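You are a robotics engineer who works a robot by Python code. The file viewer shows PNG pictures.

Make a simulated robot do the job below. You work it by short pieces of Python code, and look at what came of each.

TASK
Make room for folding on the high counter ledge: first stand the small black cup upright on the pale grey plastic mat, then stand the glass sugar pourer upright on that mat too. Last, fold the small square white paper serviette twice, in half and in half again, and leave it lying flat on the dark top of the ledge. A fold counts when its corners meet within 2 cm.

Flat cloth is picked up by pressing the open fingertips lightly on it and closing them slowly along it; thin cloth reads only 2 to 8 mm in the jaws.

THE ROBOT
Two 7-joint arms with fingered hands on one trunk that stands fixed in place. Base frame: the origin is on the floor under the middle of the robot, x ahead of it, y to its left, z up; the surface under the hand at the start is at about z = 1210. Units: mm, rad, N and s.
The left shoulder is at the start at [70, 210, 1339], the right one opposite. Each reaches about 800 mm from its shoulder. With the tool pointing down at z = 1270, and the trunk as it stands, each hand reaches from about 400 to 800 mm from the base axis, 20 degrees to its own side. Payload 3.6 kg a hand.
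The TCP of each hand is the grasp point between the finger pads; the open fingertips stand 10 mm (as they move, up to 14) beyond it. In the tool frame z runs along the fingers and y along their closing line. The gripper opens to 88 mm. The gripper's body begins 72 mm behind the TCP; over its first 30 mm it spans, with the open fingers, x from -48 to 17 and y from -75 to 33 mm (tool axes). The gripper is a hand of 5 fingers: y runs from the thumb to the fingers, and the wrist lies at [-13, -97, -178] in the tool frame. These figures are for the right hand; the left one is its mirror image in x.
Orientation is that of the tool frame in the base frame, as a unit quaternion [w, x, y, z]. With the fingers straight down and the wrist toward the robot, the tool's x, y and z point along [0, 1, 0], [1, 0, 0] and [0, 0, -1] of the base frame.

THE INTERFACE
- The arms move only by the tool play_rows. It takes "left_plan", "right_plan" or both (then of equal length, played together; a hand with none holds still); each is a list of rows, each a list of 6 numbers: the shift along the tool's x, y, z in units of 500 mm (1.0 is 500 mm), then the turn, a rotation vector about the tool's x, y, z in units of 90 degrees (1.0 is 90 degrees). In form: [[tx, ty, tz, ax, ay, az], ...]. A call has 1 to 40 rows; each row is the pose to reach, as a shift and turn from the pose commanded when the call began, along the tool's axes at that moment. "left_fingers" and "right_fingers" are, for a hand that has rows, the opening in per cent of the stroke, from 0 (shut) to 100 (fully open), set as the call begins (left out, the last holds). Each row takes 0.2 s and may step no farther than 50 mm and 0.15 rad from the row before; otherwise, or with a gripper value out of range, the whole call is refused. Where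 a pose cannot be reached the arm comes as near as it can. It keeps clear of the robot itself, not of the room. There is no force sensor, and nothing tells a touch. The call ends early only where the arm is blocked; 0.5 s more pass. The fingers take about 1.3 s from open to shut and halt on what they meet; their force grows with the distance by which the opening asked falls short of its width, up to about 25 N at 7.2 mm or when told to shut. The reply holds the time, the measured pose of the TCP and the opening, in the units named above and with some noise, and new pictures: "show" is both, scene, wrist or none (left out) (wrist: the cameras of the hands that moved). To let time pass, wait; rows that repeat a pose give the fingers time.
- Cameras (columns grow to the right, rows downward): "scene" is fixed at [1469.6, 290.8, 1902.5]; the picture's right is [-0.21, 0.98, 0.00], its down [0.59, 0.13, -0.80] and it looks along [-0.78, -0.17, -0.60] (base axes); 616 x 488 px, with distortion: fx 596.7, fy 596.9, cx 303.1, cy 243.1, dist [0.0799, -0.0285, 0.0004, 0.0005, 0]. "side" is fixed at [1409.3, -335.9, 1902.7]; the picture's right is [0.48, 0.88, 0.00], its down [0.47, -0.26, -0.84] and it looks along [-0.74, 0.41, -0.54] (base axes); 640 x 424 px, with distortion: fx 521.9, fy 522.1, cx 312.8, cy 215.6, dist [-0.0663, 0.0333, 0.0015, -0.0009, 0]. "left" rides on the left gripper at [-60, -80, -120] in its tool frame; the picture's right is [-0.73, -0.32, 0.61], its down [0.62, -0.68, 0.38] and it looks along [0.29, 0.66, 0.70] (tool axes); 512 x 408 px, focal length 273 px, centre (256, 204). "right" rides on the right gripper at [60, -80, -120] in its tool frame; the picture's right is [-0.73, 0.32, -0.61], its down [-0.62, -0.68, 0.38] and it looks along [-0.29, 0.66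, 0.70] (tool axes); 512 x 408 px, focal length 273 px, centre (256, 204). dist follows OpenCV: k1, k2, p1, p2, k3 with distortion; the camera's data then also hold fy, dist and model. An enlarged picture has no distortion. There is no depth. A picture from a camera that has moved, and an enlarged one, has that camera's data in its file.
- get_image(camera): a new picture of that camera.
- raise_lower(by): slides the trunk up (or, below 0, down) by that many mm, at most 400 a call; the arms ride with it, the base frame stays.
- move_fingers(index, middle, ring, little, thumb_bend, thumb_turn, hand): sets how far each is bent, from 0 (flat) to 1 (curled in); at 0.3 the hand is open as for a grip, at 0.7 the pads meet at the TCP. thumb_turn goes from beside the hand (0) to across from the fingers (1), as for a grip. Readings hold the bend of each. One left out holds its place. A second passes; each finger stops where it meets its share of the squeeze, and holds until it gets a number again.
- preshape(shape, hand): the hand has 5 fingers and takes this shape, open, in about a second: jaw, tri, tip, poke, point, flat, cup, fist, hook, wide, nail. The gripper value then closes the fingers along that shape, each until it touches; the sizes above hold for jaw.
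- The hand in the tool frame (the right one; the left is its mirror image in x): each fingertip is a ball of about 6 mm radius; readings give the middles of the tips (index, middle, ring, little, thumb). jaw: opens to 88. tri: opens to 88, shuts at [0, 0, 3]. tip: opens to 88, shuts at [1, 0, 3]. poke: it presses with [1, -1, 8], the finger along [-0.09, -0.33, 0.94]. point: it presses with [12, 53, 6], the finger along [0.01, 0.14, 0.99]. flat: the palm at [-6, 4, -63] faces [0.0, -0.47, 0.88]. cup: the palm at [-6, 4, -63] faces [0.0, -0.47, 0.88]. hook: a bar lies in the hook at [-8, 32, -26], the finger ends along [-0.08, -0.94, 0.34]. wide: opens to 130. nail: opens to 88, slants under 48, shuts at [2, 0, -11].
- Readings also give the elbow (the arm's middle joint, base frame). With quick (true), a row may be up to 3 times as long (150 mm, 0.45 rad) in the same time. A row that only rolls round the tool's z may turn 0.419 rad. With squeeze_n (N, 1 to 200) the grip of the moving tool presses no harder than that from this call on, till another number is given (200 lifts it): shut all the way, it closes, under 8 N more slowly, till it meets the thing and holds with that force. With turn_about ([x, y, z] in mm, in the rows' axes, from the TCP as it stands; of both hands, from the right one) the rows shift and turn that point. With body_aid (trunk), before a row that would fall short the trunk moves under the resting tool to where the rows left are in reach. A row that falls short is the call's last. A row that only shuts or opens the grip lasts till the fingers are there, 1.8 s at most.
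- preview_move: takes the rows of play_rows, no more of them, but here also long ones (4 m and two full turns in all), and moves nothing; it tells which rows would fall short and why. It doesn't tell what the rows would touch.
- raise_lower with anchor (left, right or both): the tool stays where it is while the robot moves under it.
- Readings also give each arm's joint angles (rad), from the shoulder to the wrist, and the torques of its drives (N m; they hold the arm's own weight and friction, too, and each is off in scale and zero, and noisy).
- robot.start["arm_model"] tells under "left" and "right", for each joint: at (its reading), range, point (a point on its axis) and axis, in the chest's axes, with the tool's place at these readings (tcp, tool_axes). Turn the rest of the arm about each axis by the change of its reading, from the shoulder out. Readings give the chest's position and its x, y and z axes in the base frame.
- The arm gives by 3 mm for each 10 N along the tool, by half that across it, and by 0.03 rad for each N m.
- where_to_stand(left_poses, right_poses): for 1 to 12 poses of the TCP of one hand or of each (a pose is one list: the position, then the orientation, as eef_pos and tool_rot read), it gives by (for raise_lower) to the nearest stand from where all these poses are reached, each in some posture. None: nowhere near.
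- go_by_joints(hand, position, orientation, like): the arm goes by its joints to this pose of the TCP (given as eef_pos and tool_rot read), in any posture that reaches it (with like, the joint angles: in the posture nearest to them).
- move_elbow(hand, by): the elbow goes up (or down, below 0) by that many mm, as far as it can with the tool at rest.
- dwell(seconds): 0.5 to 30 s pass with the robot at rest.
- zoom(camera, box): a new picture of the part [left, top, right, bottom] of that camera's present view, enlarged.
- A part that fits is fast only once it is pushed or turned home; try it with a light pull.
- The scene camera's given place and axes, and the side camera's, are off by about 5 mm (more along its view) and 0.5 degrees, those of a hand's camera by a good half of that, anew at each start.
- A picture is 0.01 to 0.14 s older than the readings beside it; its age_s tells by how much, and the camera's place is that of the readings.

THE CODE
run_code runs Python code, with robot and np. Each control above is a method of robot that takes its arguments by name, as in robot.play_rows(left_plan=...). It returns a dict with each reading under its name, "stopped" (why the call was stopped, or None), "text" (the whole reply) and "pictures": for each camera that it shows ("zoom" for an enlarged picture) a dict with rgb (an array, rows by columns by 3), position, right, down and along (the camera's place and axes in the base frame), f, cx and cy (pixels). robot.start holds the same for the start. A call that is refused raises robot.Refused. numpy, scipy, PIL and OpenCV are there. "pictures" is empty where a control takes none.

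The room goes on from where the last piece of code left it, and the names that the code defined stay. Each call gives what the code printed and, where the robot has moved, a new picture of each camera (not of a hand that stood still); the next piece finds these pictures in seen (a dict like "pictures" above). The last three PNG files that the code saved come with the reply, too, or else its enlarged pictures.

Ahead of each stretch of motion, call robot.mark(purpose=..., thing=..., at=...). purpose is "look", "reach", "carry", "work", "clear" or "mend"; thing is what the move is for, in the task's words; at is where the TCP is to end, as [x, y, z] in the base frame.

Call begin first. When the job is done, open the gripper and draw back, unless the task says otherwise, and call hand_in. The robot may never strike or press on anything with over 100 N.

Request:
begin()

```text
The code runs in /workdir/runs/start0.
clock: 0.0
left_eef_pos: [492.9, 255.5, 1515.8]
left_tool_rot: [0.0, 0.707, 0.707, 0.0]
left_width: 87.8
left_shape: jaw
left_bend: [0.3, 0.3, 0.3, 0.3, 0.3, 0.97]
left_fingertips: [[-5.0, 48.9, 2.5], [9.7, 50.2, 3.3], [22.7, 50.2, 0.3], [35.4, 47.3, -16.3], [0.4, -49.9, 0.7]]
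left_joint angles: [-0.239, 2.47, 0.759, 1.468, 2.138, -1.328, 0.508]
left_joint torques: [7.94, 4.58, 3.57, -3.38, -0.24, 0.33, 0.01]
left_elbow: [153.0, 383.6, 1581.3]
right_eef_pos: [554.6, -180.4, 1470.2]
right_tool_rot: [0.001, 0.707, 0.707, 0.0]
right_width: 87.6
right_shape: jaw
right_bend: [0.3, 0.3, 0.3, 0.3, 0.3, 0.97]
right_fingertips: [[5.4, 49.1, 1.6], [-9.1, 50.0, 2.4], [-23.2, 49.6, -0.1], [-35.1, 48.0, -16.4], [-0.1, -50.3, 0.6]]
right_joint angles: [2.464, 0.623, -1.913, 1.41, -1.34, 1.412, -2.407]
right_joint torques: [11.1, -3.21, 4.36, -2.74, -0.41, -0.39, -0.06]
right_elbow: [245.4, -364.8, 1539.7]
trunk travel left (down, up): [-875.0, 65.0]
chest position: [2.8, 0.6, 1337.8]
chest axes: [[1.0, 0.0, -0.0024], [0.0, 1.0, -0.0002], [0.0024, 0.0002, 1.0]]
at 0 s; pictures: scene, right, left, side
```

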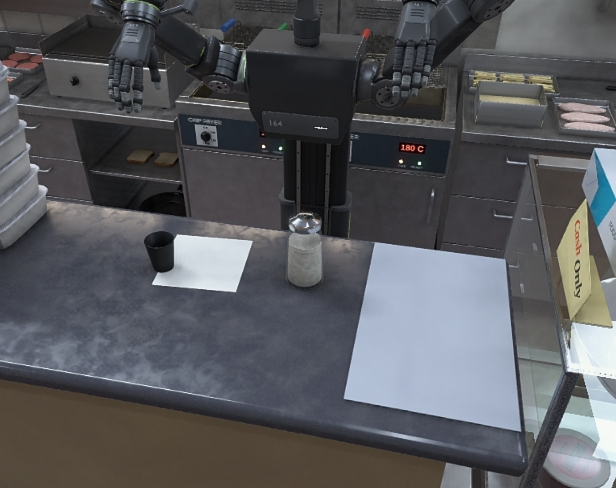

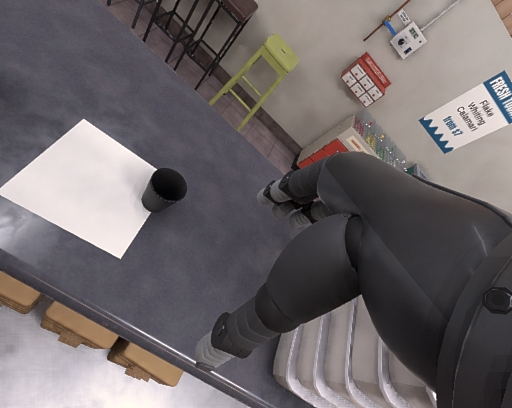

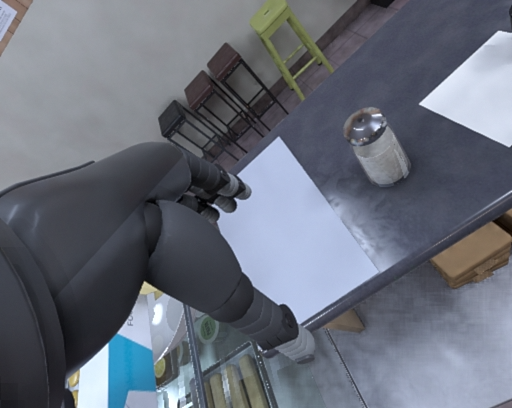

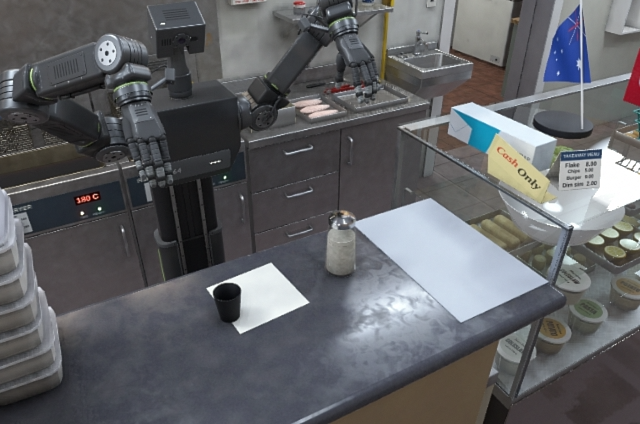

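```python
print(robot.start.keys())
for k,v in robot.start['pictures'].items():
    print(k,{a:(b if a!='rgb' else b.shape) for a,b in v.items()})
print(robot.start['arm_model'])
z1=robot.zoom(camera='scene',box=[130,205,270,315])
z2=robot.zoom(camera='side',box=[190,245,330,345])
z3=robot.zoom(camera='scene',box=[245,200,365,300])
print({a:(b if a!='rgb' else b.shape) for a,b in z1['pictures']['zoom'].items()})
```

```text
dict_keys(['stopped', 'text', 'clock', 'left_eef_pos', 'left_tool_rot', 'left_width', 'left_shape', 'left_bend', 'left_fingertips', 'left_joint angles', 'left_joint torques', 'left_elbow', 'right_eef_pos', 'right_tool_rot', 'right_width', 'right_shape', 'right_bend', 'right_fingertips', 'right_joint angles', 'right_joint torques', 'right_elbow', 'trunk travel left (down, up)', 'chest position', 'chest axes', 'pictures', 'arm_model'])
scene {'position': array([1469.6,  290.8, 1902.5]), 'right': array([-0.2128,  0.9771,  0.    ]), 'down': array([ 0.5885,  0.1281, -0.7983]), 'along': array([-0.78  , -0.1698, -0.6023]), 'f': 596.7, 'cx': 303.1, 'cy': 243.1, 'fy': 596.9, 'dist': array([ 0.0799, -0.0285,  0.0004,  0.0005,  0.    ]), 'model': 'radial', 'age_s': 0.041, 'rgb': (488, 616, 3)}
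right {'position': array([ 475.3, -122.4, 1590.2]), 'right': array([ 0.323 , -0.7263,  0.6068]), 'down': array([-0.6821, -0.6231, -0.3828]), 'along': array([ 0.6561, -0.2902, -0.6967]), 'f': 272.6, 'cx': 256.0, 'cy': 204.0, 'age_s': 0.03, 'rgb': (408, 512, 3)}
left {'position': array([ 413.6,  195.2, 1636.6]), 'right': array([-0.3247, -0.7247, -0.6078]), 'down': array([-0.6795,  0.6257, -0.3831]), 'along': array([ 0.658 ,  0.2886, -0.6956]), 'f': 272.6, 'cx': 256.0, 'cy': 204.0, 'age_s': 0.037, 'rgb': (408, 512, 3)}
side {'position': array([1409.3, -335.9, 1902.7]), 'right': array([0.4811, 0.8767, 0.    ]), 'down': array([ 0.4727, -0.2594, -0.8422]), 'along': array([-0.7383,  0.4051, -0.5392]), 'f': 521.9, 'cx': 312.8, 'cy': 215.6, 'fy': 522.1, 'dist': array([-0.0663,  0.0333,  0.0015, -0.0009,  0.    ]), 'model': 'radial', 'age_s': 0.037, 'rgb': (424, 640, 3)}
{'left': {'at': [-0.23946, 2.47034, 0.75974, 1.46765, 2.1382, -1.32907, 0.50719], 'range': [[-1.15192, 2.96706], [-0.40143, 2.56563], [-2.56563, 2.56563], [0.03491, 2.51327], [-2.86234, 2.86234], [-1.41372, 1.41372], [-3.00197, 3.00197]], 'point': [[66.7, 142.1, 0.3], [66.7, 210.0, 0.4], [83.7, 267.3, 70.4], [146.6, 385.1, 241.0], [225.9, 360.7, 292.5], [388.3, 267.1, 356.5], [421.6, 267.1, 312.7]], 'axis': [[0.0, -1.0, -0.0002], [0.972, 0.0, -0.2348], [-0.1839, -0.6219, -0.7612], [0.5637, 0.5678, -0.5999], [-0.8199, 0.4725, -0.3232], [-0.3873, -0.8736, -0.2947], [-0.6056, 0.0, 0.7958]], 'slides': [False, False, False, False, False, False, False], 'tcp': [486.0, 254.5, 179.1], 'tool_axes': [[0.0008, 1.0, 0.0006], [1.0, -0.0008, 0.0047], [0.0047, 0.0006, -1.0]]}, 'right': {'at': [2.4644, 0.62291, -1.9134, 1.4104, -1.33989, 1.4118, -2.40646], 'range': [[-1.15192, 2.96706], [-0.40143, 2.56563], [-2.56563, 2.56563], [0.03491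, 2.51327], [-2.86234, 2.86234], [-1.41372, 1.41372], [-3.00197, 3.00197]], 'point': [[66.7, -142.6, 0.3], [66.7, -210.5, 0.3], [113.4, -264.2, 58.6], [240.0, -367.3, 201.2], [315.0, -325.9, 248.0], [449.5, -194.8, 310.9], [482.8, -194.8, 267.2]], 'axis': [[0.0, -1.0, -0.0002], [0.7809, 0.0001, -0.6247], [0.5074, -0.5835, 0.6341], [-0.6131, 0.2727, 0.7415], [0.6788, 0.662, 0.3178], [-0.5337, 0.742, -0.4056], [0.6055, 0.0004, -0.7959]], 'slides': [False, False, False, False, False, False, False], 'tcp': [547.2, -182.1, 133.6], 'tool_axes': [[0.0001, 1.0, 0.0006], [1.0, -0.0001, 0.0046], [0.0046, 0.0006, -1.0]]}}
{'position': array([1469.6,  290.8, 1902.5]), 'right': array([-0.2128,  0.9771,  0.    ]), 'down': array([ 0.5885,  0.1281, -0.7983]), 'along': array([-0.78  , -0.1698, -0.6023]), 'f': 2645.0, 'cx': 762.6, 'cy': 169.1, 'age_s': 0.041, 'rgb': (488, 616, 3)}
at 0 s; pictures: 002_zoom.png, 003_zoom.png, 004_zoom.png
```

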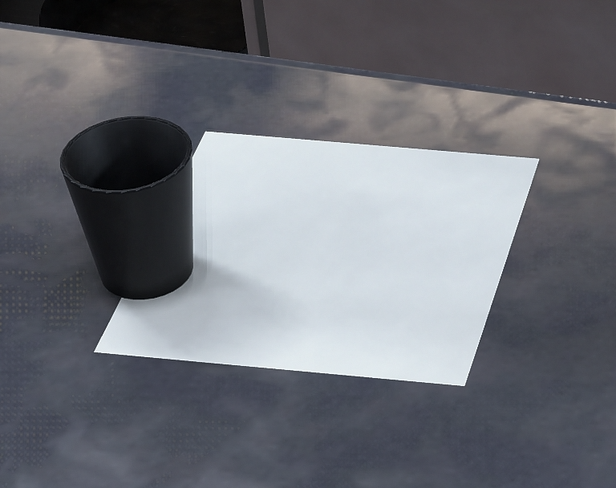

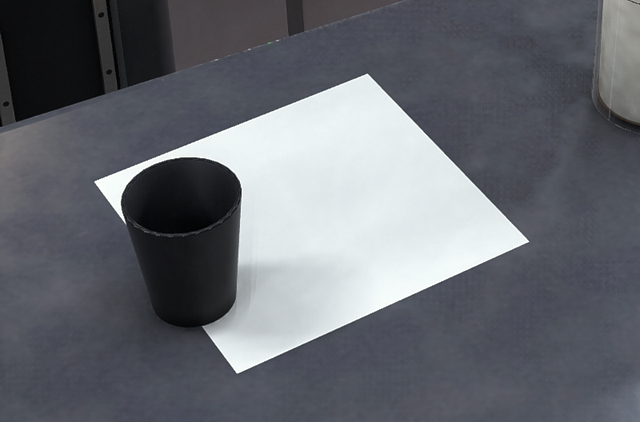

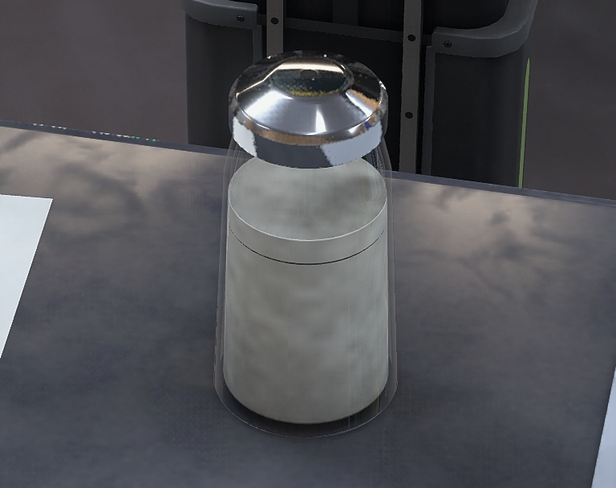

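```python
import cv2
from PIL import Image
from scipy.spatial.transform import Rotation as Rot
np.set_printoptions(precision=1,suppress=True,linewidth=160)
def ray(c,u,v):
    if 'dist' in c and c['dist'] is not None:
        K=np.array([[c['f'],0,c['cx']],[0,c.get('fy',c['f']),c['cy']],[0,0,1]])
        x,y=cv2.undistortPoints(np.array([[[u,v]]],float),K,np.array(c['dist'],float)).ravel()
    else:
        x=(u-c['cx'])/c['f'];y=(v-c['cy'])/c['f']
    d=np.array(c['along'])+x*np.array(c['right'])+y*np.array(c['down'])
    return np.array(c['position'],float),d/np.linalg.norm(d)
def onz(c,u,v,z):
    p,d=ray(c,u,v);return p+d*(z-p[2])/d[2]
def tri(*obs):
    A=np.zeros((3,3));b=np.zeros(3);rs=[]
    for c,u,v in obs:
        p,d=ray(c,u,v);M=np.eye(3)-np.outer(d,d);A+=M;b+=M@p;rs.append((p,M))
    X=np.linalg.solve(A,b)
    return X,[round(float(np.linalg.norm(M@(X-p))),1) for p,M in rs]
def proj(c,X):
    X=np.atleast_2d(np.array(X,float))-np.array(c['position'])
    x=X@np.array(c['right'])/(X@np.array(c['along']));y=X@np.array(c['down'])/(X@np.array(c['along']))
    if 'dist' in c and c['dist'] is not None:
        k1,k2,p1,p2,k3=c['dist'];r2=x*x+y*y;s=1+k1*r2+k2*r2**2+k3*r2**3
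        x,y=x*s+2*p1*x*y+p2*(r2+2*x*x),y*s+p1*(r2+2*y*y)+2*p2*x*y
    return np.stack([c['cx']+c['f']*x,c['cy']+c.get('fy',c['f'])*y],1)
A=z1['pictures']['zoom'];B=z2['pictures']['zoom'];C=z3['pictures']['zoom']
S=robot.start['pictures']
pa=[(205,131),(539,158.5),(465,385.5),(94,351.5)]
pb=[(94.5,181.5),(368,73),(529,241.5),(237,373.5)]
pr=[(120.5,259),(0,191),(84,119),None]
for a,b,r in zip(pa,pb,pr):
    print(tri((A,*a),(B,*b)),onz(A,*a,1210),onz(B,*b,1210), onz(S['right'],*r,1210) if r else None)
print('cup rim',tri((A,126.5,154),(B,181.5,196)))
z4=robot.zoom(camera='side',box=[290,195,400,290]);D=z4['pictures']['zoom']
z5=robot.zoom(camera='side',box=[340,170,600,340]);E=z5['pictures']['zoom']
z6=robot.zoom(camera='scene',box=[320,220,580,450]);F=z6['pictures']['zoom']
```

```text
(array([ 618. , -141.2, 1227.4]), [1.1, 1.1]) [ 598.  -151.8 1210. ] [ 595.8 -135.9 1210. ] [ 601.8 -141.8 1210. ]
(array([ 606.1,    5.6, 1228. ]), [1.8, 1.8]) [ 586.1   -1.5 1210. ] [ 581.9   15.5 1210. ] [ 592.7    6.  1210. ]
(array([ 751.7,   18.1, 1226.8]), [1.0, 1.0]) [ 735.3   11.5 1210. ] [ 733.9   27.3 1210. ] [ 738.6   21.1 1210. ]
(array([ 763.8, -128.9, 1226.7]), [0.6, 0.6]) [ 747.3 -139.  1210. ] [ 747.  -123.6 1210. ] None
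cup rim (array([ 712. , -128.4, 1285.1]), [0.8, 0.8])
at 0 s; pictures: 005_zoom.png, 006_zoom.png, 007_zoom.png
```

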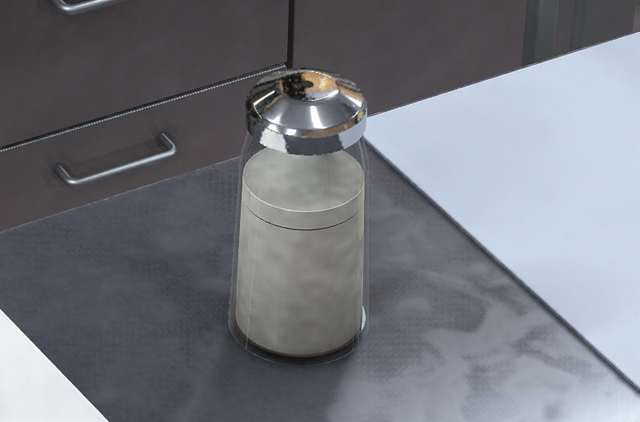

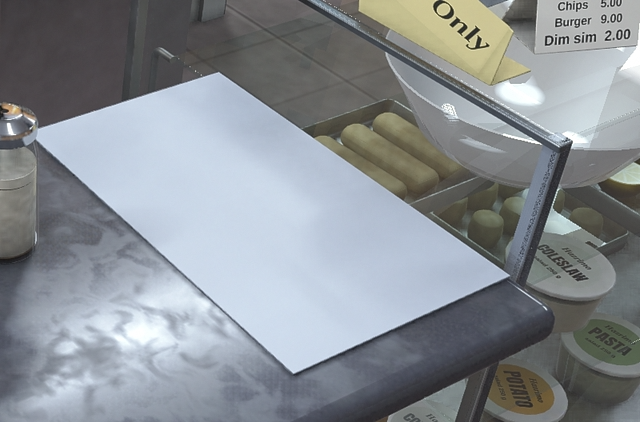

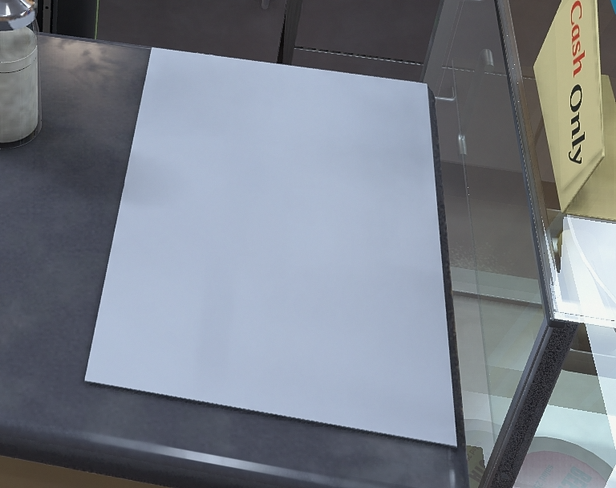

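```python
z7=robot.zoom(camera='right',box=[0,100,210,270]);G=z7['pictures']['zoom']
z8=robot.zoom(camera='left',box=[320,10,512,200]);H=z8['pictures']['zoom']
z9=robot.zoom(camera='left',box=[190,110,430,320]);I=z9['pictures']['zoom']
for c in (G,H,I): print({a:(b if a!='rgb' else b.shape) for a,b in c.items()})
```

```text
{'position': array([ 475.3, -122.4, 1590.2]), 'right': array([ 0.3, -0.7,  0.6]), 'down': array([-0.7, -0.6, -0.4]), 'along': array([ 0.7, -0.3, -0.7]), 'f': 654.3, 'cx': 614.4, 'cy': 249.6, 'age_s': 0.03, 'rgb': (408, 512, 3)}
{'position': array([ 413.6,  195.2, 1636.6]), 'right': array([-0.3, -0.7, -0.6]), 'down': array([-0.7,  0.6, -0.4]), 'along': array([ 0.7,  0.3, -0.7]), 'f': 585.4, 'cx': -37.7, 'cy': 416.6, 'age_s': 0.037, 'rgb': (408, 512, 3)}
{'position': array([ 413.6,  195.2, 1636.6]), 'right': array([-0.3, -0.7, -0.6]), 'down': array([-0.7,  0.6, -0.4]), 'along': array([ 0.7,  0.3, -0.7]), 'f': 529.7, 'cx': 151.1, 'cy': 182.6, 'age_s': 0.037, 'rgb': (408, 512, 3)}
at 0 s; pictures: 008_zoom.png, 009_zoom.png, 010_zoom.png
```

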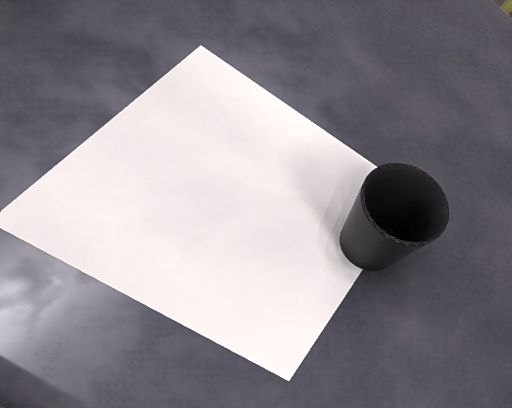

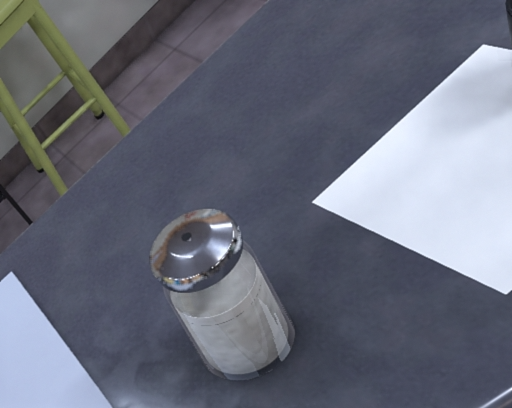

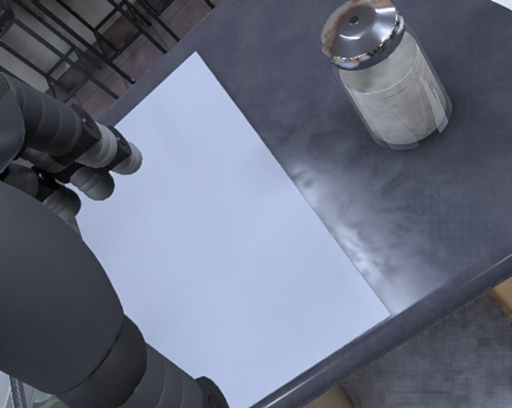

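```python
from scipy.optimize import least_squares
cams={'A':(A,'scene'),'C':(C,'scene'),'F':(F,'scene'),'B':(B,'side'),'D':(D,'side'),'E':(E,'side'),'G':(G,'right'),'H':(H,'left'),'I':(I,'left')}
OBS={'s0':[('A',205,131),('B',94.5,181.5),('G',289.5,380)],
's1':[('A',539,158.5),('B',368,73),('H',506,293.5)],
's2':[('A',465,385.5),('B',529,241.5),('G',201,45),('H',312.5,202.5)],
's3':[('A',94,351.5),('B',237,373.5),('H',484,44)],
'cup':[('A',126.5,154),('B',181.5,196),('G',404.5,204)],
'hole':[('C',309,74),('H',186.5,237),('I',353.5,20)],
'm0':[('F',152,47),('I',391,315)],
'm3':[('F',85,380),('E',295,373),('I',196,51)],
'm2':[('F',456,444),('E',510,277)],
'm1':[('F',427,84),('E',219,72)]}
names=['scene','side','right','left']
def corr(c,p):
    R=Rot.from_rotvec(p[3:]).as_matrix();d=dict(c)
    d['position']=np.array(c['position'])+p[:3]
    for k in('right','down','along'):d[k]=R@np.array(c[k])
    return d
def solve(OBS,cams,extra=None):
    keys=list(OBS)
    X0=np.array([tri(*[(cams[n][0],u,v) for n,u,v in OBS[k]])[0] for k in keys])
    def f(x):
        P=dict(zip(names,x[:24].reshape(4,6)));X=dict(zip(keys,x[24:].reshape(-1,3)));r=[]
        for k in keys:
            for n,u,v in OBS[k]:
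                r+=list((proj(corr(cams[n][0],P[cams[n][1]]),X[k])[0]-[u,v])/1.0)
        for n in names:
            s=1 if n in('scene','side') else .55
            al=np.array(S[n]['along']);t=P[n][:3]
            r+=list((t-al*(t@al))/(4*s))+[t@al/(8*s)]+list(P[n][3:]/(np.radians(.4)*s))
        zs=np.array([X[k][2] for k in('s0','s1','s2','s3')]);r+=list((zs-zs.mean())/.2)
        zm=np.array([X[k][2] for k in('m0','m1','m2','m3')]);r+=list((zm-zm.mean())/.2)+[(zm.mean()-zs.mean()-2)/1.5]
        if extra:r+=extra(P,X)
        return np.array(r)
    o=least_squares(f,np.r_[np.zeros(24),X0.ravel()],x_scale=np.r_[np.tile([1,1,1,.001,.001,.001],4),np.ones(X0.size)])
    cov=np.linalg.inv(o.jac.T@o.jac)
    return dict(zip(names,o.x[:24].reshape(4,6))),dict(zip(keys,o.x[24:].reshape(-1,3))),o,np.sqrt(np.diag(cov))
P,X,o,sd=solve(OBS,cams)
print(o.cost)
for n in names:print(n,P[n][:3],np.round(np.degrees(P[n][3:]),2).tolist())
for i,k in enumerate(X):print(k,X[k],sd[24+3*i:27+3*i])
za=robot.zoom(camera='scene',box=[85,30,185,125])['pictures']['zoom']
zb=robot.zoom(camera='side',box=[110,110,210,200])['pictures']['zoom']
zc=robot.zoom(camera='side',box=[315,30,415,120])['pictures']['zoom']
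def qR(q): return Rot.from_quat([q[1],q[2],q[3],q[0]]).as_matrix()
def tips(st,h): return np.array(st[h+'_eef_pos'])+np.array(st[h+'_fingertips'])@qR(st[h+'_tool_rot']).T
for c,h,n in((za,'right','scene'),(zb,'right','side'),(zc,'left','side')):
    print(proj(c,tips(robot.start,h)).tolist(),'\n',np.round(proj(corr(c,P[n]),tips(robot.start,h))).tolist())
```

```text
5.953198887788777
scene [ 3.5  3.5 -0.1] [0.36, 0.17, -0.1]
side [-4.4  0.1 -1.5] [-0.09, -0.23, 0.09]
right [0.6 0.4 1.6] [0.05, -0.08, -0.06]
left [-1.4 -1.  -0.1] [-0.02, 0.12, -0.04]
s0 [ 603.2 -140.5 1213. ] [2.2 2.  2.9]
s1 [ 590.1    8.9 1213. ] [2.2 1.8 2.9]
s2 [ 739.1   21.6 1213. ] [2.2 1.7 2.9]
s3 [ 752.  -127.7 1213. ] [2.3 1.9 2.9]
cup [ 698.9 -127.4 1271.9] [2.2 1.9 2.7]
hole [ 675.7  129.6 1347.5] [2.2 1.7 2.4]
m0 [ 545.9  240.  1215.7] [2.3 2.  3. ]
m3 [ 925.2  240.  1215.7] [2.7 2.  3. ]
m2 [ 924.5  478.  1215.7] [2.9 3.  3. ]
m1 [ 546.3  479.  1215.7] [3. 3. 3.]
[[344.5521393218629, 413.672645810011], [302.61078366623167, 413.01132545363805], [261.97384981638186, 401.4695407529633], [221.61150655425945, 349.51935380962664], [448.23772303238695, 292.3354531681549]] 
 [[324.0, 408.0], [282.0, 407.0], [241.0, 395.0], [201.0, 343.0], [429.0, 288.0]]
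[[366.66714574094726, 340.84664419479293], [328.7046107097824, 352.9491910710007], [288.91958621659353, 355.5410338381371], [247.20760303877034, 321.81045934198505], [283.74222869406606, 236.32162209955231]] 
 [[372.0, 331.0], [334.0, 343.0], [294.0, 346.0], [252.0, 312.0], [288.0, 226.0]]
[[290.29572339229446, 346.6091221092332], [318.84203401701535, 343.6370149397087], [342.92381971849426, 332.4822218490651], [364.62436472814824, 290.90285877479755], [188.48841324278754, 277.24265094498594]] 
 [[299.0, 336.0], [328.0, 333.0], [352.0, 322.0], [374.0, 280.0], [197.0, 266.0]]
at 0 s; pictures: 011_zoom.png, 012_zoom.png, 013_zoom.png
```

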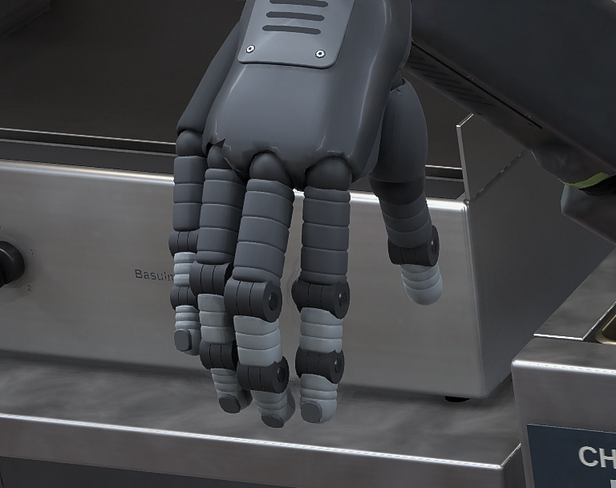

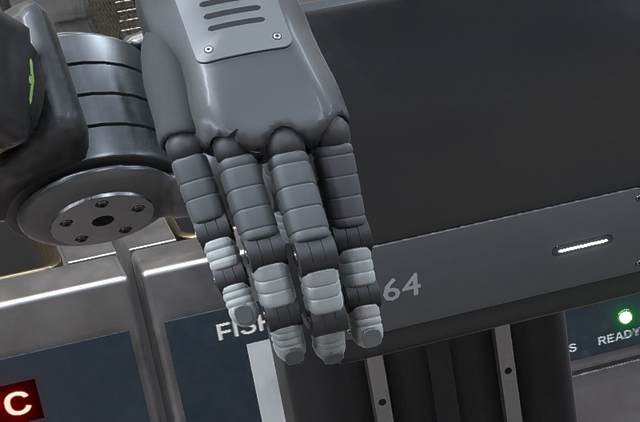

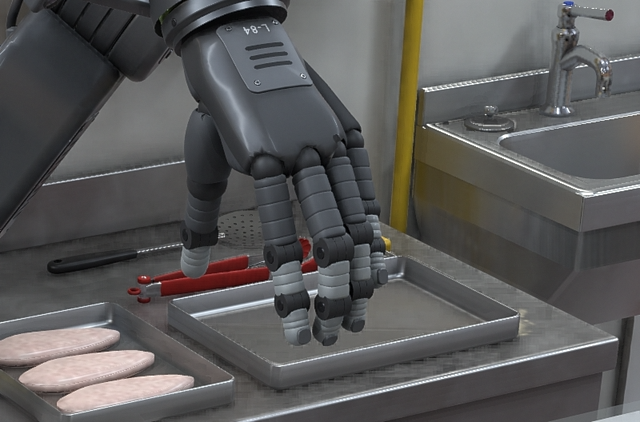

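```python
tr=tips(robot.start,'right');tl=tips(robot.start,'left')
KN=[(za,'scene',tr[0],320,407),(za,'scene',tr[1],277,410),(za,'scene',tr[2],236,398),(za,'scene',tr[4],425,287),
(zb,'side',tr[0],367,331),(zb,'side',tr[1],329,346),(zb,'side',tr[2],289,347),
(zc,'side',tl[0],298,332),(zc,'side',tl[1],327,330),(zc,'side',tl[2],352,318),(zc,'side',tl[4],195,264)]
def extra(P,X):
    r=[]
    for c,n,p,u,v in KN:r+=list((proj(corr(c,P[n]),p)[0]-[u,v])/5)
    return r+[(X['s0'][2]-1210.5)/4]
P,X,o,sd=solve(OBS,cams,extra)
print(o.cost)
for n in names:print(n,P[n][:3],np.round(np.degrees(P[n][3:]),2).tolist())
for i,k in enumerate(X):print(k,X[k],sd[24+3*i:27+3*i])
from PIL import ImageDraw
def circ(cx,cy,z,r):
    t=np.linspace(0,2*np.pi,60);return np.c_[cx+r*np.cos(t),cy+r*np.sin(t),np.full(60,z)]
def over(c,n,curves,scale=1):
    im=Image.fromarray(c['rgb']).convert('RGB');im=im.resize((im.width*scale,im.height*scale));d=ImageDraw.Draw(im)
    cc=corr(c,P[n]) if n else c
    for cv in curves:
        p=proj(cc,cv)*scale;d.line([tuple(q) for q in p],fill=(255,0,0),width=1)
    return im
Z=X['s0'][2]
cx,cy,cz=X['cup'];px,py,pz=X['hole']
cu=[circ(cx,cy,cz,25.5),circ(cx,cy,Z,18)]
po=[circ(px,py,Z,32),circ(px,py,Z+115,25),circ(px,py,Z+128,25),circ(px,py,Z+85,27)]
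def grid(ims,name,nc=2):
    w=max(i.width for i in ims);h=max(i.height for i in ims);nr=(len(ims)+nc-1)//nc
    g=Image.new('RGB',(w*nc,h*nr))
    for k,i in enumerate(ims):g.paste(i,((k%nc)*w,(k//nc)*h))
    g.save(name)
grid([over(A,'scene',cu),over(B,'side',cu),over(C,'scene',po),over(D,'side',po),over(G,'right',cu),over(H,'left',po)],'o.png')
```

```text
7.583178403995391
scene [ 1.5  3.4 -1.5] [0.31, 0.15, -0.15]
side [-7.   1.5 -2.6] [-0.14, -0.24, 0.04]
right [0.6 1.1 1.2] [0.08, -0.06, -0.07]
left [-1.  -0.5 -0.8] [-0.03, 0.14, -0.07]
s0 [ 602.8 -139.4 1213.3] [1.3 0.8 1.3]
s1 [ 590.     9.5 1213.3] [1.4 0.9 1.3]
s2 [ 738.6   22.1 1213.3] [1.2 0.9 1.3]
s3 [ 751.3 -126.8 1213.3] [1.2 0.9 1.3]
cup [ 698.3 -126.5 1272.2] [1.2 0.8 1.2]
hole [ 675.4  130.  1347.4] [1.3 1.  1.1]
m0 [ 545.9  240.2 1215.7] [1.6 1.4 1.5]
m3 [ 924.4  239.9 1215.7] [1.4 1.6 1.5]
m2 [ 924.   477.2 1215.7] [1.7 2.4 1.5]
m1 [ 546.8  478.5 1215.7] [2.4 2.3 1.5]
at 0 s; pictures: o.png
```

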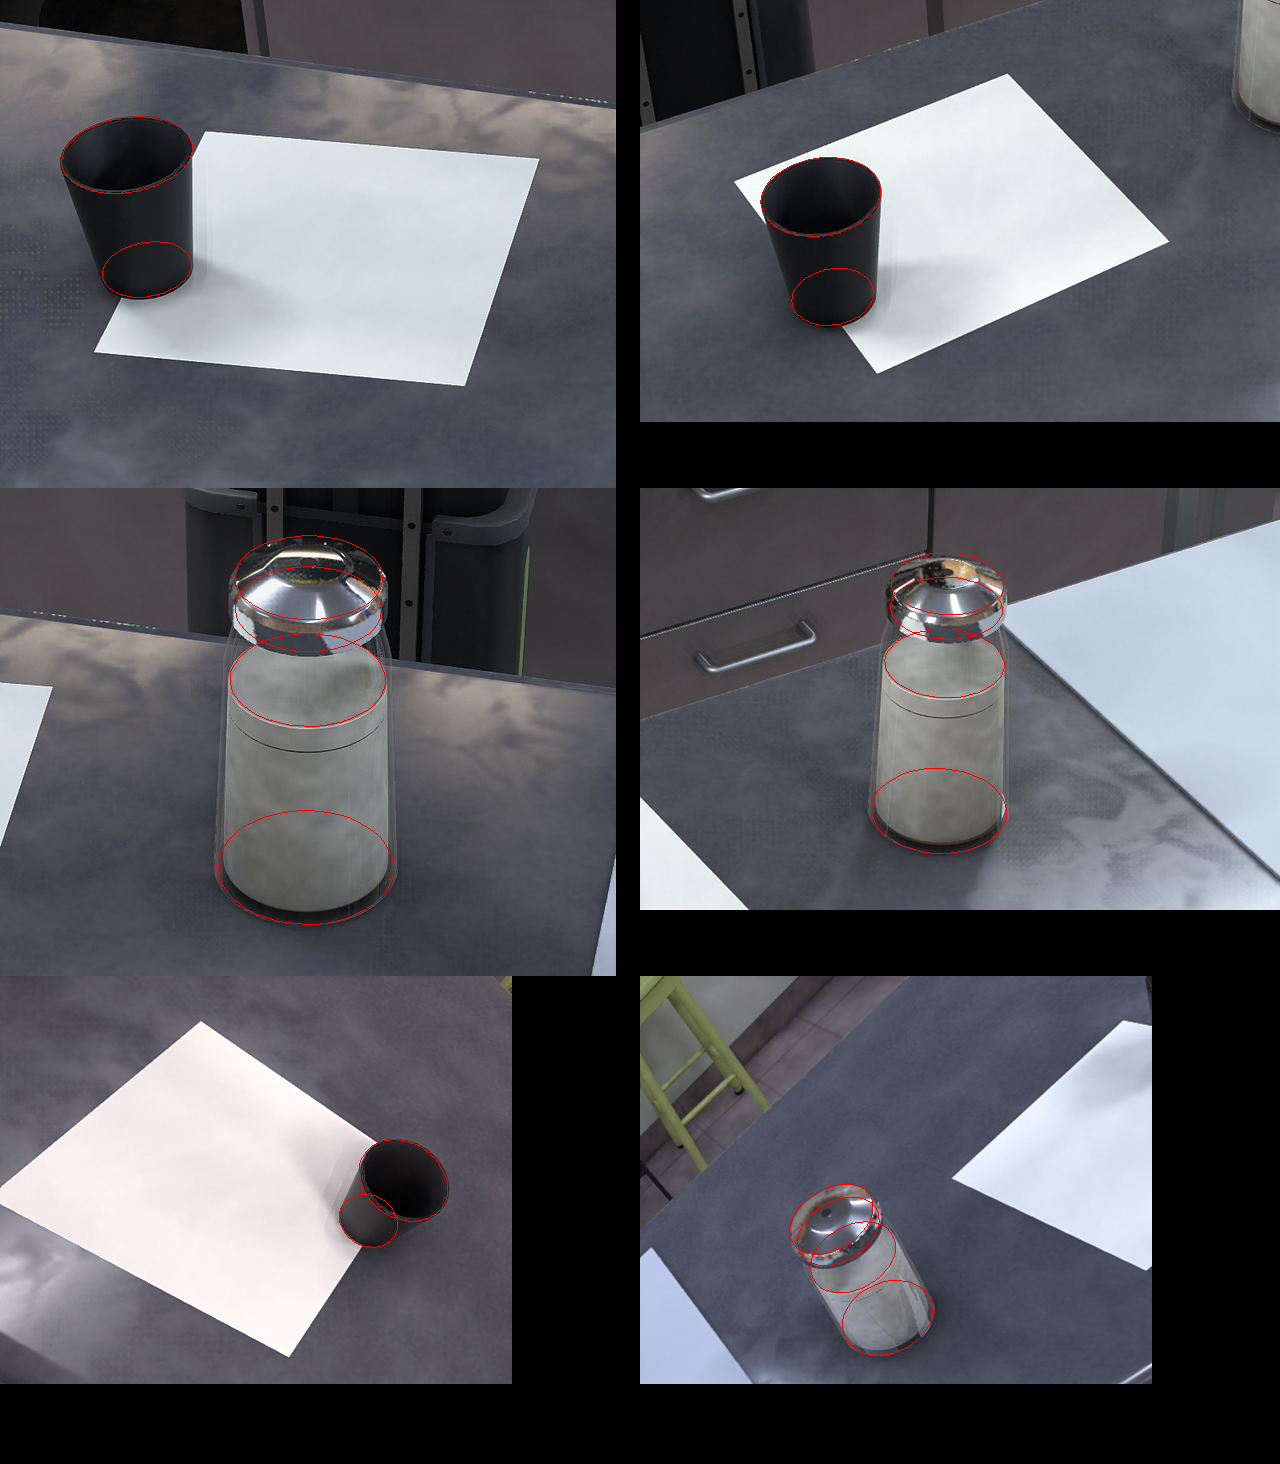

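```python
SC=corr(S['scene'],P['scene']);SD=corr(S['side'],P['side'])
print('case top near',tri((SC,530,156),(SD,401,126)))
print('case top far',tri((SC,568,371),(SD,571,228)))
print('ledge near edge',onz(SC,100,207,1212),onz(SC,260,228,1212),onz(SD,140,290,1212))
print('ledge far edge',onz(SC,100,378,1212),onz(SC,300,412,1212))
print('stack foot',onz(SC,46,212,1212),onz(SC,3,249,1212),onz(SD,62,385,1212))
AM=robot.start['arm_model']
CH=np.array(robot.start['chest position']);CA=np.array(robot.start['chest axes']).T
def fk(h,q,dz=0,pts=False):
    m=AM[h];R=np.eye(3);t=np.zeros(3);ps=[]
    for i in range(7):
        a=np.array(m['axis'][i]);a/=np.linalg.norm(a);p=np.array(m['point'][i])
        ps.append(CH+[0,0,dz]+CA@(R@p+t))
        Ri=Rot.from_rotvec(a*(q[i]-m['at'][i])).as_matrix()
        t=R@(p-Ri@p)+t;R=R@Ri
    pos=CH+[0,0,dz]+CA@(R@np.array(m['tcp'])+t);Rt=CA@R@np.array(m['tool_axes']).T
    return (pos,Rt,np.array(ps)) if pts else (pos,Rt)
def ik(h,pos,R,q0,dz=0,mar=.03):
    rg=np.array(AM[h]['range']);lo=rg[:,0]+mar;hi=rg[:,1]-mar;q0=np.clip(q0,lo+1e-4,hi-1e-4)
    def f(q):
        p,Rt=fk(h,q,dz);return np.r_[p-pos,200*Rot.from_matrix(R.T@Rt).as_rotvec(),1.0*(q-q0)]
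    o=least_squares(f,q0,bounds=(lo,hi),max_nfev=60)
    return o.x,np.linalg.norm(o.fun[:3]),np.degrees(np.linalg.norm(o.fun[3:6])/200)
R0=np.array([[0,1,0],[1,0,0],[0,0,-1.]])
def ori(yaw=0,pitch=0,roll=0):
    # yaw about base z; pitch>0: fingers tilt toward tool +y; roll>0: fingers tilt toward tool +x
    return Rot.from_euler('z',yaw,degrees=True).as_matrix()@R0@Rot.from_euler('x',-pitch,degrees=True).as_matrix()@Rot.from_euler('y',roll,degrees=True).as_matrix()
def Rq(R):
    q=Rot.from_matrix(R).as_quat();return [float(q[3]),float(q[0]),float(q[1]),float(q[2])]
def ws(h,lst):
    r=robot.where_to_stand(**{h+'_poses':[list(map(float,p))+Rq(R) for p,R in lst]});return r['text']
print(ws('right',[([698,-126,1255],ori(20))]))
print(ws('right',[([698,-126,1255],ori(20)),([610,290,1258],ori(50))]))
print(ws('left',[([698,-126,1255],ori(-35)),([740,330,1258],ori(0))]))
print(ws('left',[([675,130,1310],ori(-10)),([640,330,1314],ori(0))]))
print(ws('left',[([730,12,1213],ori(-20))]),ws('right',[([740,-115,1213],ori(20))]))
```

```text
case top near (array([ 361.5,  509.8, 1335.4]), [1.7, 1.7])
case top far (array([ 916.1,  508.3, 1333.8]), [0.1, 0.1])
ledge near edge [ 544.9 -329.2 1212. ] [ 544.6   11.7 1212. ] [ 543.4 -258.2 1212. ]
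ledge far edge [ 959.4 -114.9 1212. ] [ 957.1  183.5 1212. ]
stack foot [ 585.7 -424.8 1212. ] [ 713.7 -434.1 1212. ] [ 719.  -427.8 1212. ]
by: 0.0
by: None
by: None
by: 0.0
by: None by: None
at 0 s; pictures: scene, side
```

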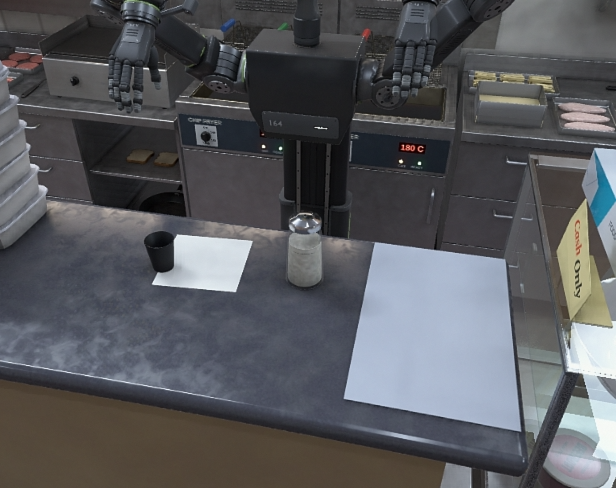

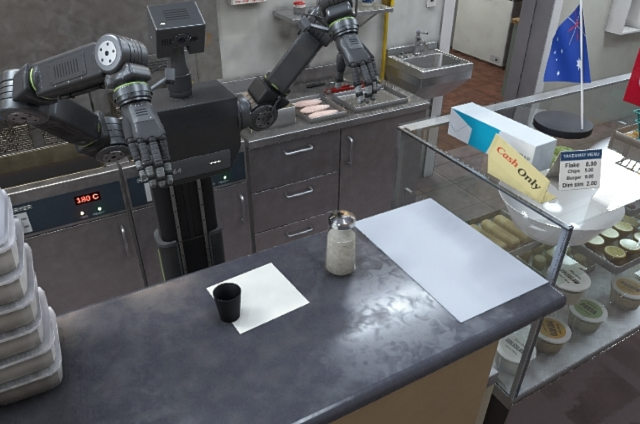

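```python
qL=np.array(robot.start['left_joint angles']);qR0=np.array(robot.start['right_joint angles'])
Q0={'left':qL,'right':qR0}
def rep(h,p,y,pi,ro,dz=0):
    q,e,a=ik(h,np.array(p,float),ori(y,pi,ro),Q0[h],dz)
    return f"{h} {p} y{y} p{pi} r{ro} dz{dz}: e={e:.1f} a={a:.1f} q={np.round(q,2).tolist()} elbow={np.round(fk(h,q,dz,True)[2][3]).tolist()}"
for dz in (0,60):
  for pi in (0,10,20):
    print(rep('right',[740,-115,1222],15,pi,0,dz))
    print(rep('left',[730,12,1222],-20,pi,0,dz))
    print(rep('left',[698,-126,1255],-35,pi,0,dz))
    print(rep('right',[610,290,1258],50,pi,0,dz))
print(ws('right',[([740,-115,1222],ori(0))]),ws('right',[([740,-115,1222],ori(0,10))]),ws('right',[([740,-115,1222],ori(10,15))]))
```

```text
right [740, -115, 1222] y15 p0 r0 dz0: e=0.0 a=0.0 q=[1.77, 0.2, -1.89, 0.64, -1.34, 0.93, -2.96] elbow=[371.0, -243.0, 1390.0]
left [730, 12, 1222] y-20 p0 r0 dz0: e=113.1 a=18.0 q=[-1.12, 2.54, 1.06, 1.58, 1.37, -0.5, 0.87] elbow=[316.0, 365.0, 1441.0]
left [698, -126, 1255] y-35 p0 r0 dz0: e=171.8 a=24.4 q=[-1.12, 2.54, 1.17, 1.73, 1.32, -0.42, 0.83] elbow=[315.0, 363.0, 1444.0]
right [610, 290, 1258] y50 p0 r0 dz0: e=36.0 a=8.9 q=[1.74, -0.37, -1.57, 0.63, -1.56, 0.87, -2.95] elbow=[341.0, -71.0, 1384.0]
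right [740, -115, 1222] y15 p10 r0 dz0: e=0.0 a=0.0 q=[1.83, 0.35, -1.98, 0.98, -1.53, 0.69, -2.67] elbow=[360.0, -290.0, 1403.0]
left [730, 12, 1222] y-20 p10 r0 dz0: e=105.0 a=13.8 q=[-1.12, 2.54, 1.03, 1.61, 1.11, -0.43, 1.09] elbow=[316.0, 365.0, 1440.0]
left [698, -126, 1255] y-35 p10 r0 dz0: e=165.3 a=19.2 q=[-1.12, 2.54, 1.15, 1.75, 1.08, -0.36, 1.03] elbow=[315.0, 364.0, 1443.0]
right [610, 290, 1258] y50 p10 r0 dz0: e=19.7 a=4.5 q=[1.72, -0.37, -1.57, 0.64, -1.61, 0.76, -2.93] elbow=[342.0, -71.0, 1378.0]
right [740, -115, 1222] y15 p20 r0 dz0: e=0.0 a=0.0 q=[1.83, 0.45, -2.0, 1.18, -1.91, 0.53, -2.31] elbow=[351.0, -319.0, 1401.0]
left [730, 12, 1222] y-20 p20 r0 dz0: e=98.8 a=10.1 q=[-1.12, 2.54, 1.0, 1.64, 0.77, -0.39, 1.39] elbow=[316.0, 365.0, 1439.0]
left [698, -126, 1255] y-35 p20 r0 dz0: e=160.2 a=14.3 q=[-1.12, 2.54, 1.12, 1.77, 0.76, -0.31, 1.32] elbow=[316.0, 364.0, 1442.0]
right [610, 290, 1258] y50 p20 r0 dz0: e=3.4 a=0.7 q=[1.69, -0.37, -1.58, 0.65, -1.68, 0.64, -2.89] elbow=[343.0, -71.0, 1370.0]
right [740, -115, 1222] y15 p0 r0 dz60: e=0.0 a=0.0 q=[1.69, 0.21, -1.92, 0.68, -1.38, 0.82, -2.91] elbow=[374.0, -248.0, 1423.0]
left [730, 12, 1222] y-20 p0 r0 dz60: e=129.9 a=17.2 q=[-1.12, 2.54, 0.94, 1.63, 1.23, -0.41, 1.02] elbow=[316.0, 366.0, 1498.0]
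left [698, -126, 1255] y-35 p0 r0 dz60: e=186.3 a=22.7 q=[-1.12, 2.54, 1.07, 1.77, 1.19, -0.36, 0.95] elbow=[316.0, 364.0, 1501.0]
right [610, 290, 1258] y50 p0 r0 dz60: e=34.3 a=8.1 q=[1.62, -0.37, -1.57, 0.65, -1.67, 0.82, -2.93] elbow=[345.0, -71.0, 1411.0]
right [740, -115, 1222] y15 p10 r0 dz60: e=0.0 a=0.0 q=[1.74, 0.35, -2.02, 0.99, -1.62, 0.58, -2.59] elbow=[365.0, -289.0, 1436.0]
left [730, 12, 1222] y-20 p10 r0 dz60: e=123.7 a=12.9 q=[-1.12, 2.54, 0.91, 1.65, 0.92, -0.36, 1.3] elbow=[316.0, 366.0, 1497.0]
left [698, -126, 1255] y-35 p10 r0 dz60: e=181.0 a=17.4 q=[-1.12, 2.54, 1.05, 1.79, 0.91, -0.31, 1.21] elbow=[316.0, 365.0, 1500.0]
right [610, 290, 1258] y50 p10 r0 dz60: e=18.2 a=3.9 q=[1.59, -0.37, -1.57, 0.65, -1.73, 0.71, -2.9] elbow=[345.0, -71.0, 1404.0]
right [740, -115, 1222] y15 p20 r0 dz60: e=0.0 a=0.0 q=[1.69, 0.45, -1.95, 1.17, -2.12, 0.49, -2.19] elbow=[356.0, -320.0, 1422.0]
left [730, 12, 1222] y-20 p20 r0 dz60: e=119.5 a=9.2 q=[-1.12, 2.54, 0.88, 1.68, 0.54, -0.35, 1.65] elbow=[316.0, 367.0, 1496.0]
left [698, -126, 1255] y-35 p20 r0 dz60: e=177.1 a=12.5 q=[-1.12, 2.54, 1.02, 1.8, 0.54, -0.29, 1.54] elbow=[316.0, 365.0, 1500.0]
right [610, 290, 1258] y50 p20 r0 dz60: e=2.3 a=0.4 q=[1.56, -0.37, -1.58, 0.66, -1.82, 0.58, -2.85] elbow=[345.0, -71.0, 1394.0]
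by: None by: 0.0 by: 0.0
at 0 s; pictures: scene, side
```

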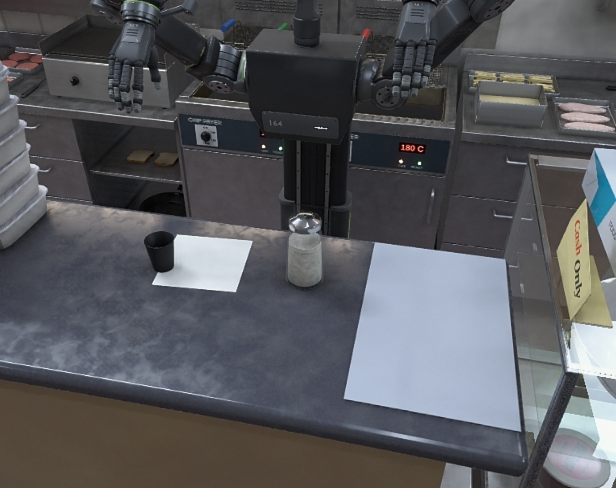

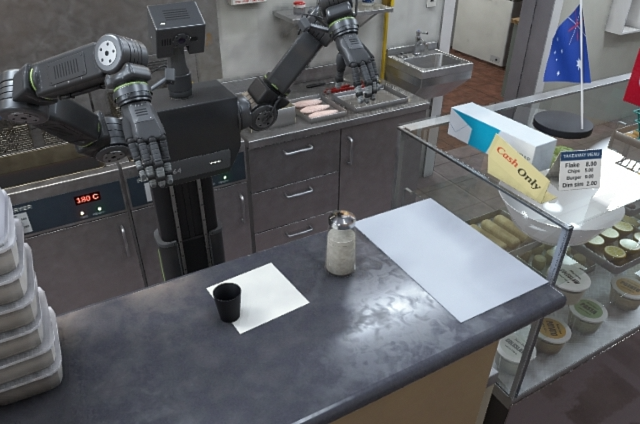

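```python
rng=np.random.default_rng(0)
def allik(h,p,R,dz=0,n=14):
    rg=np.array(AM[h]['range']);out=[]
    for k in range(n):
        q0=rng.uniform(rg[:,0],rg[:,1]);q,e,a=ik(h,np.array(p,float),R,q0,dz)
        if e<2 and a<1: out.append(q)
    return out
for q in allik('left',[730,12,1222],ori(-20),60,25):print(np.round(q,2).tolist(),fk('left',q,60,True)[2][3])
ST=dict(robot.start)
def cur(h): return np.array(ST[h+'_eef_pos'],float),qR(ST[h+'_tool_rot'])
def rowof(p0,Ra,p,R): return list(map(float,np.r_[Ra.T@(np.array(p)-p0)/500,Rot.from_matrix(Ra.T@R).as_rotvec()/(np.pi/2)]))
def pv(h,lst):
    p0,Ra=cur(h);r=robot.preview_move(**{h+'_plan':[rowof(p0,Ra,p,R) for p,R in lst]});return r['text']
print(pv('right',[([740,-115,1222],ori(15))]))
print(pv('right',[([745,-52,1222],ori(5))]))
print(pv('right',[([735,-52,1222],ori(5))]))
print(pv('left',[([730,12,1222],ori(-20))]))
print(pv('left',[([675,130,1310],ori(-10))]))
print(pv('left',[([698,-126,1255],ori(-35,10))]))
```

```text
[1.72, -0.07, -2.21, 0.5, 2.12, -0.78, 0.16] [ 373.   166.2 1426.5]
[1.49, -0.03, -1.22, 0.5, -2.03, 1.03, -2.96] [ 374.8  172.8 1382.9]
[1.53, -0.02, -1.4, 0.5, -1.86, 0.98, -2.94] [ 375.4  175.1 1391. ]
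[1.68, -0.05, -2.03, 0.5, -1.22, 0.82, -2.95] [ 374.2  170.6 1419.6]
[1.36, -0.14, -0.56, 0.49, 0.51, -1.15, 0.04] [ 369.8  153.4 1360.1]
[1.37, -0.13, -0.61, 0.5, 0.55, -1.14, 0.06] [ 370.3  155.5 1360.9]
[1.33, -0.21, -0.24, 0.5, 0.21, -1.18, -0.04] [ 366.1  139.7 1354.3]
[1.39, -0.1, -0.75, 0.5, 0.68, -1.12, 0.09] [ 371.6  160.4 1365. ]
every row is in reach
right fingertips at the last pose, as now bent (base frame): [[784.0, -98.0, 1220.0], [789.0, -112.0, 1219.0], [792.0, -125.0, 1222.0], [794.0, -138.0, 1238.0], [690.0, -129.0, 1221.0]]
every row is in reach
right fingertips at the last pose, as now bent (base frame): [[791.0, -44.0, 1220.0], [794.0, -58.0, 1219.0], [795.0, -72.0, 1222.0], [794.0, -85.0, 1238.0], [693.0, -57.0, 1221.0]]
every row is in reach
right fingertips at the last pose, as now bent (base frame): [[781.0, -44.0, 1220.0], [784.0, -58.0, 1219.0], [785.0, -72.0, 1222.0], [784.0, -85.0, 1238.0], [683.0, -57.0, 1221.0]]
left hand would fall short: row 1 (row 1: joint 1, 2 at its end (1 is at the shoulder); short by 220.0 mm and 0.175 rad; another posture of the arm reaches the last pose; with body_aid the robot looks for a place from which the rows are in reach)
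left fingertips at the last pose, as now bent (base frame): [[773.0, -10.0, 1221.0], [779.0, 3.0, 1220.0], [784.0, 16.0, 1223.0], [786.0, 29.0, 1239.0], [682.0, 28.0, 1221.0]]
left hand would fall short: row 1 (row 1: joint 1, 2 at its end (1 is at the shoulder); short by 55.0 mm and 0.017 rad; another posture of the arm reaches the last pose; with body_aid the robot looks for a place from which the rows are in reach)
left fingertips at the last pose, as now bent (base frame): [[721.0, 116.0, 1309.0], [725.0, 129.0, 1308.0], [727.0, 143.0, 1311.0], [727.0, 156.0, 1327.0], [625.0, 138.0, 1309.0]]
left hand would fall short: row 1 (row 1: joint 2 at its end (1 is at the shoulder); short by 292.0 mm and 0.367 rad; another posture of the arm reaches the last pose; with body_aid the robot looks for a place from which the rows are in reach)
left fingertips at the last pose, as now bent (base frame): [[734.0, -159.0, 1262.0], [743.0, -148.0, 1261.0], [750.0, -136.0, 1264.0], [754.0, -123.0, 1280.0], [657.0, -99.0, 1246.0]]
at 0 s; pictures: scene, side
```

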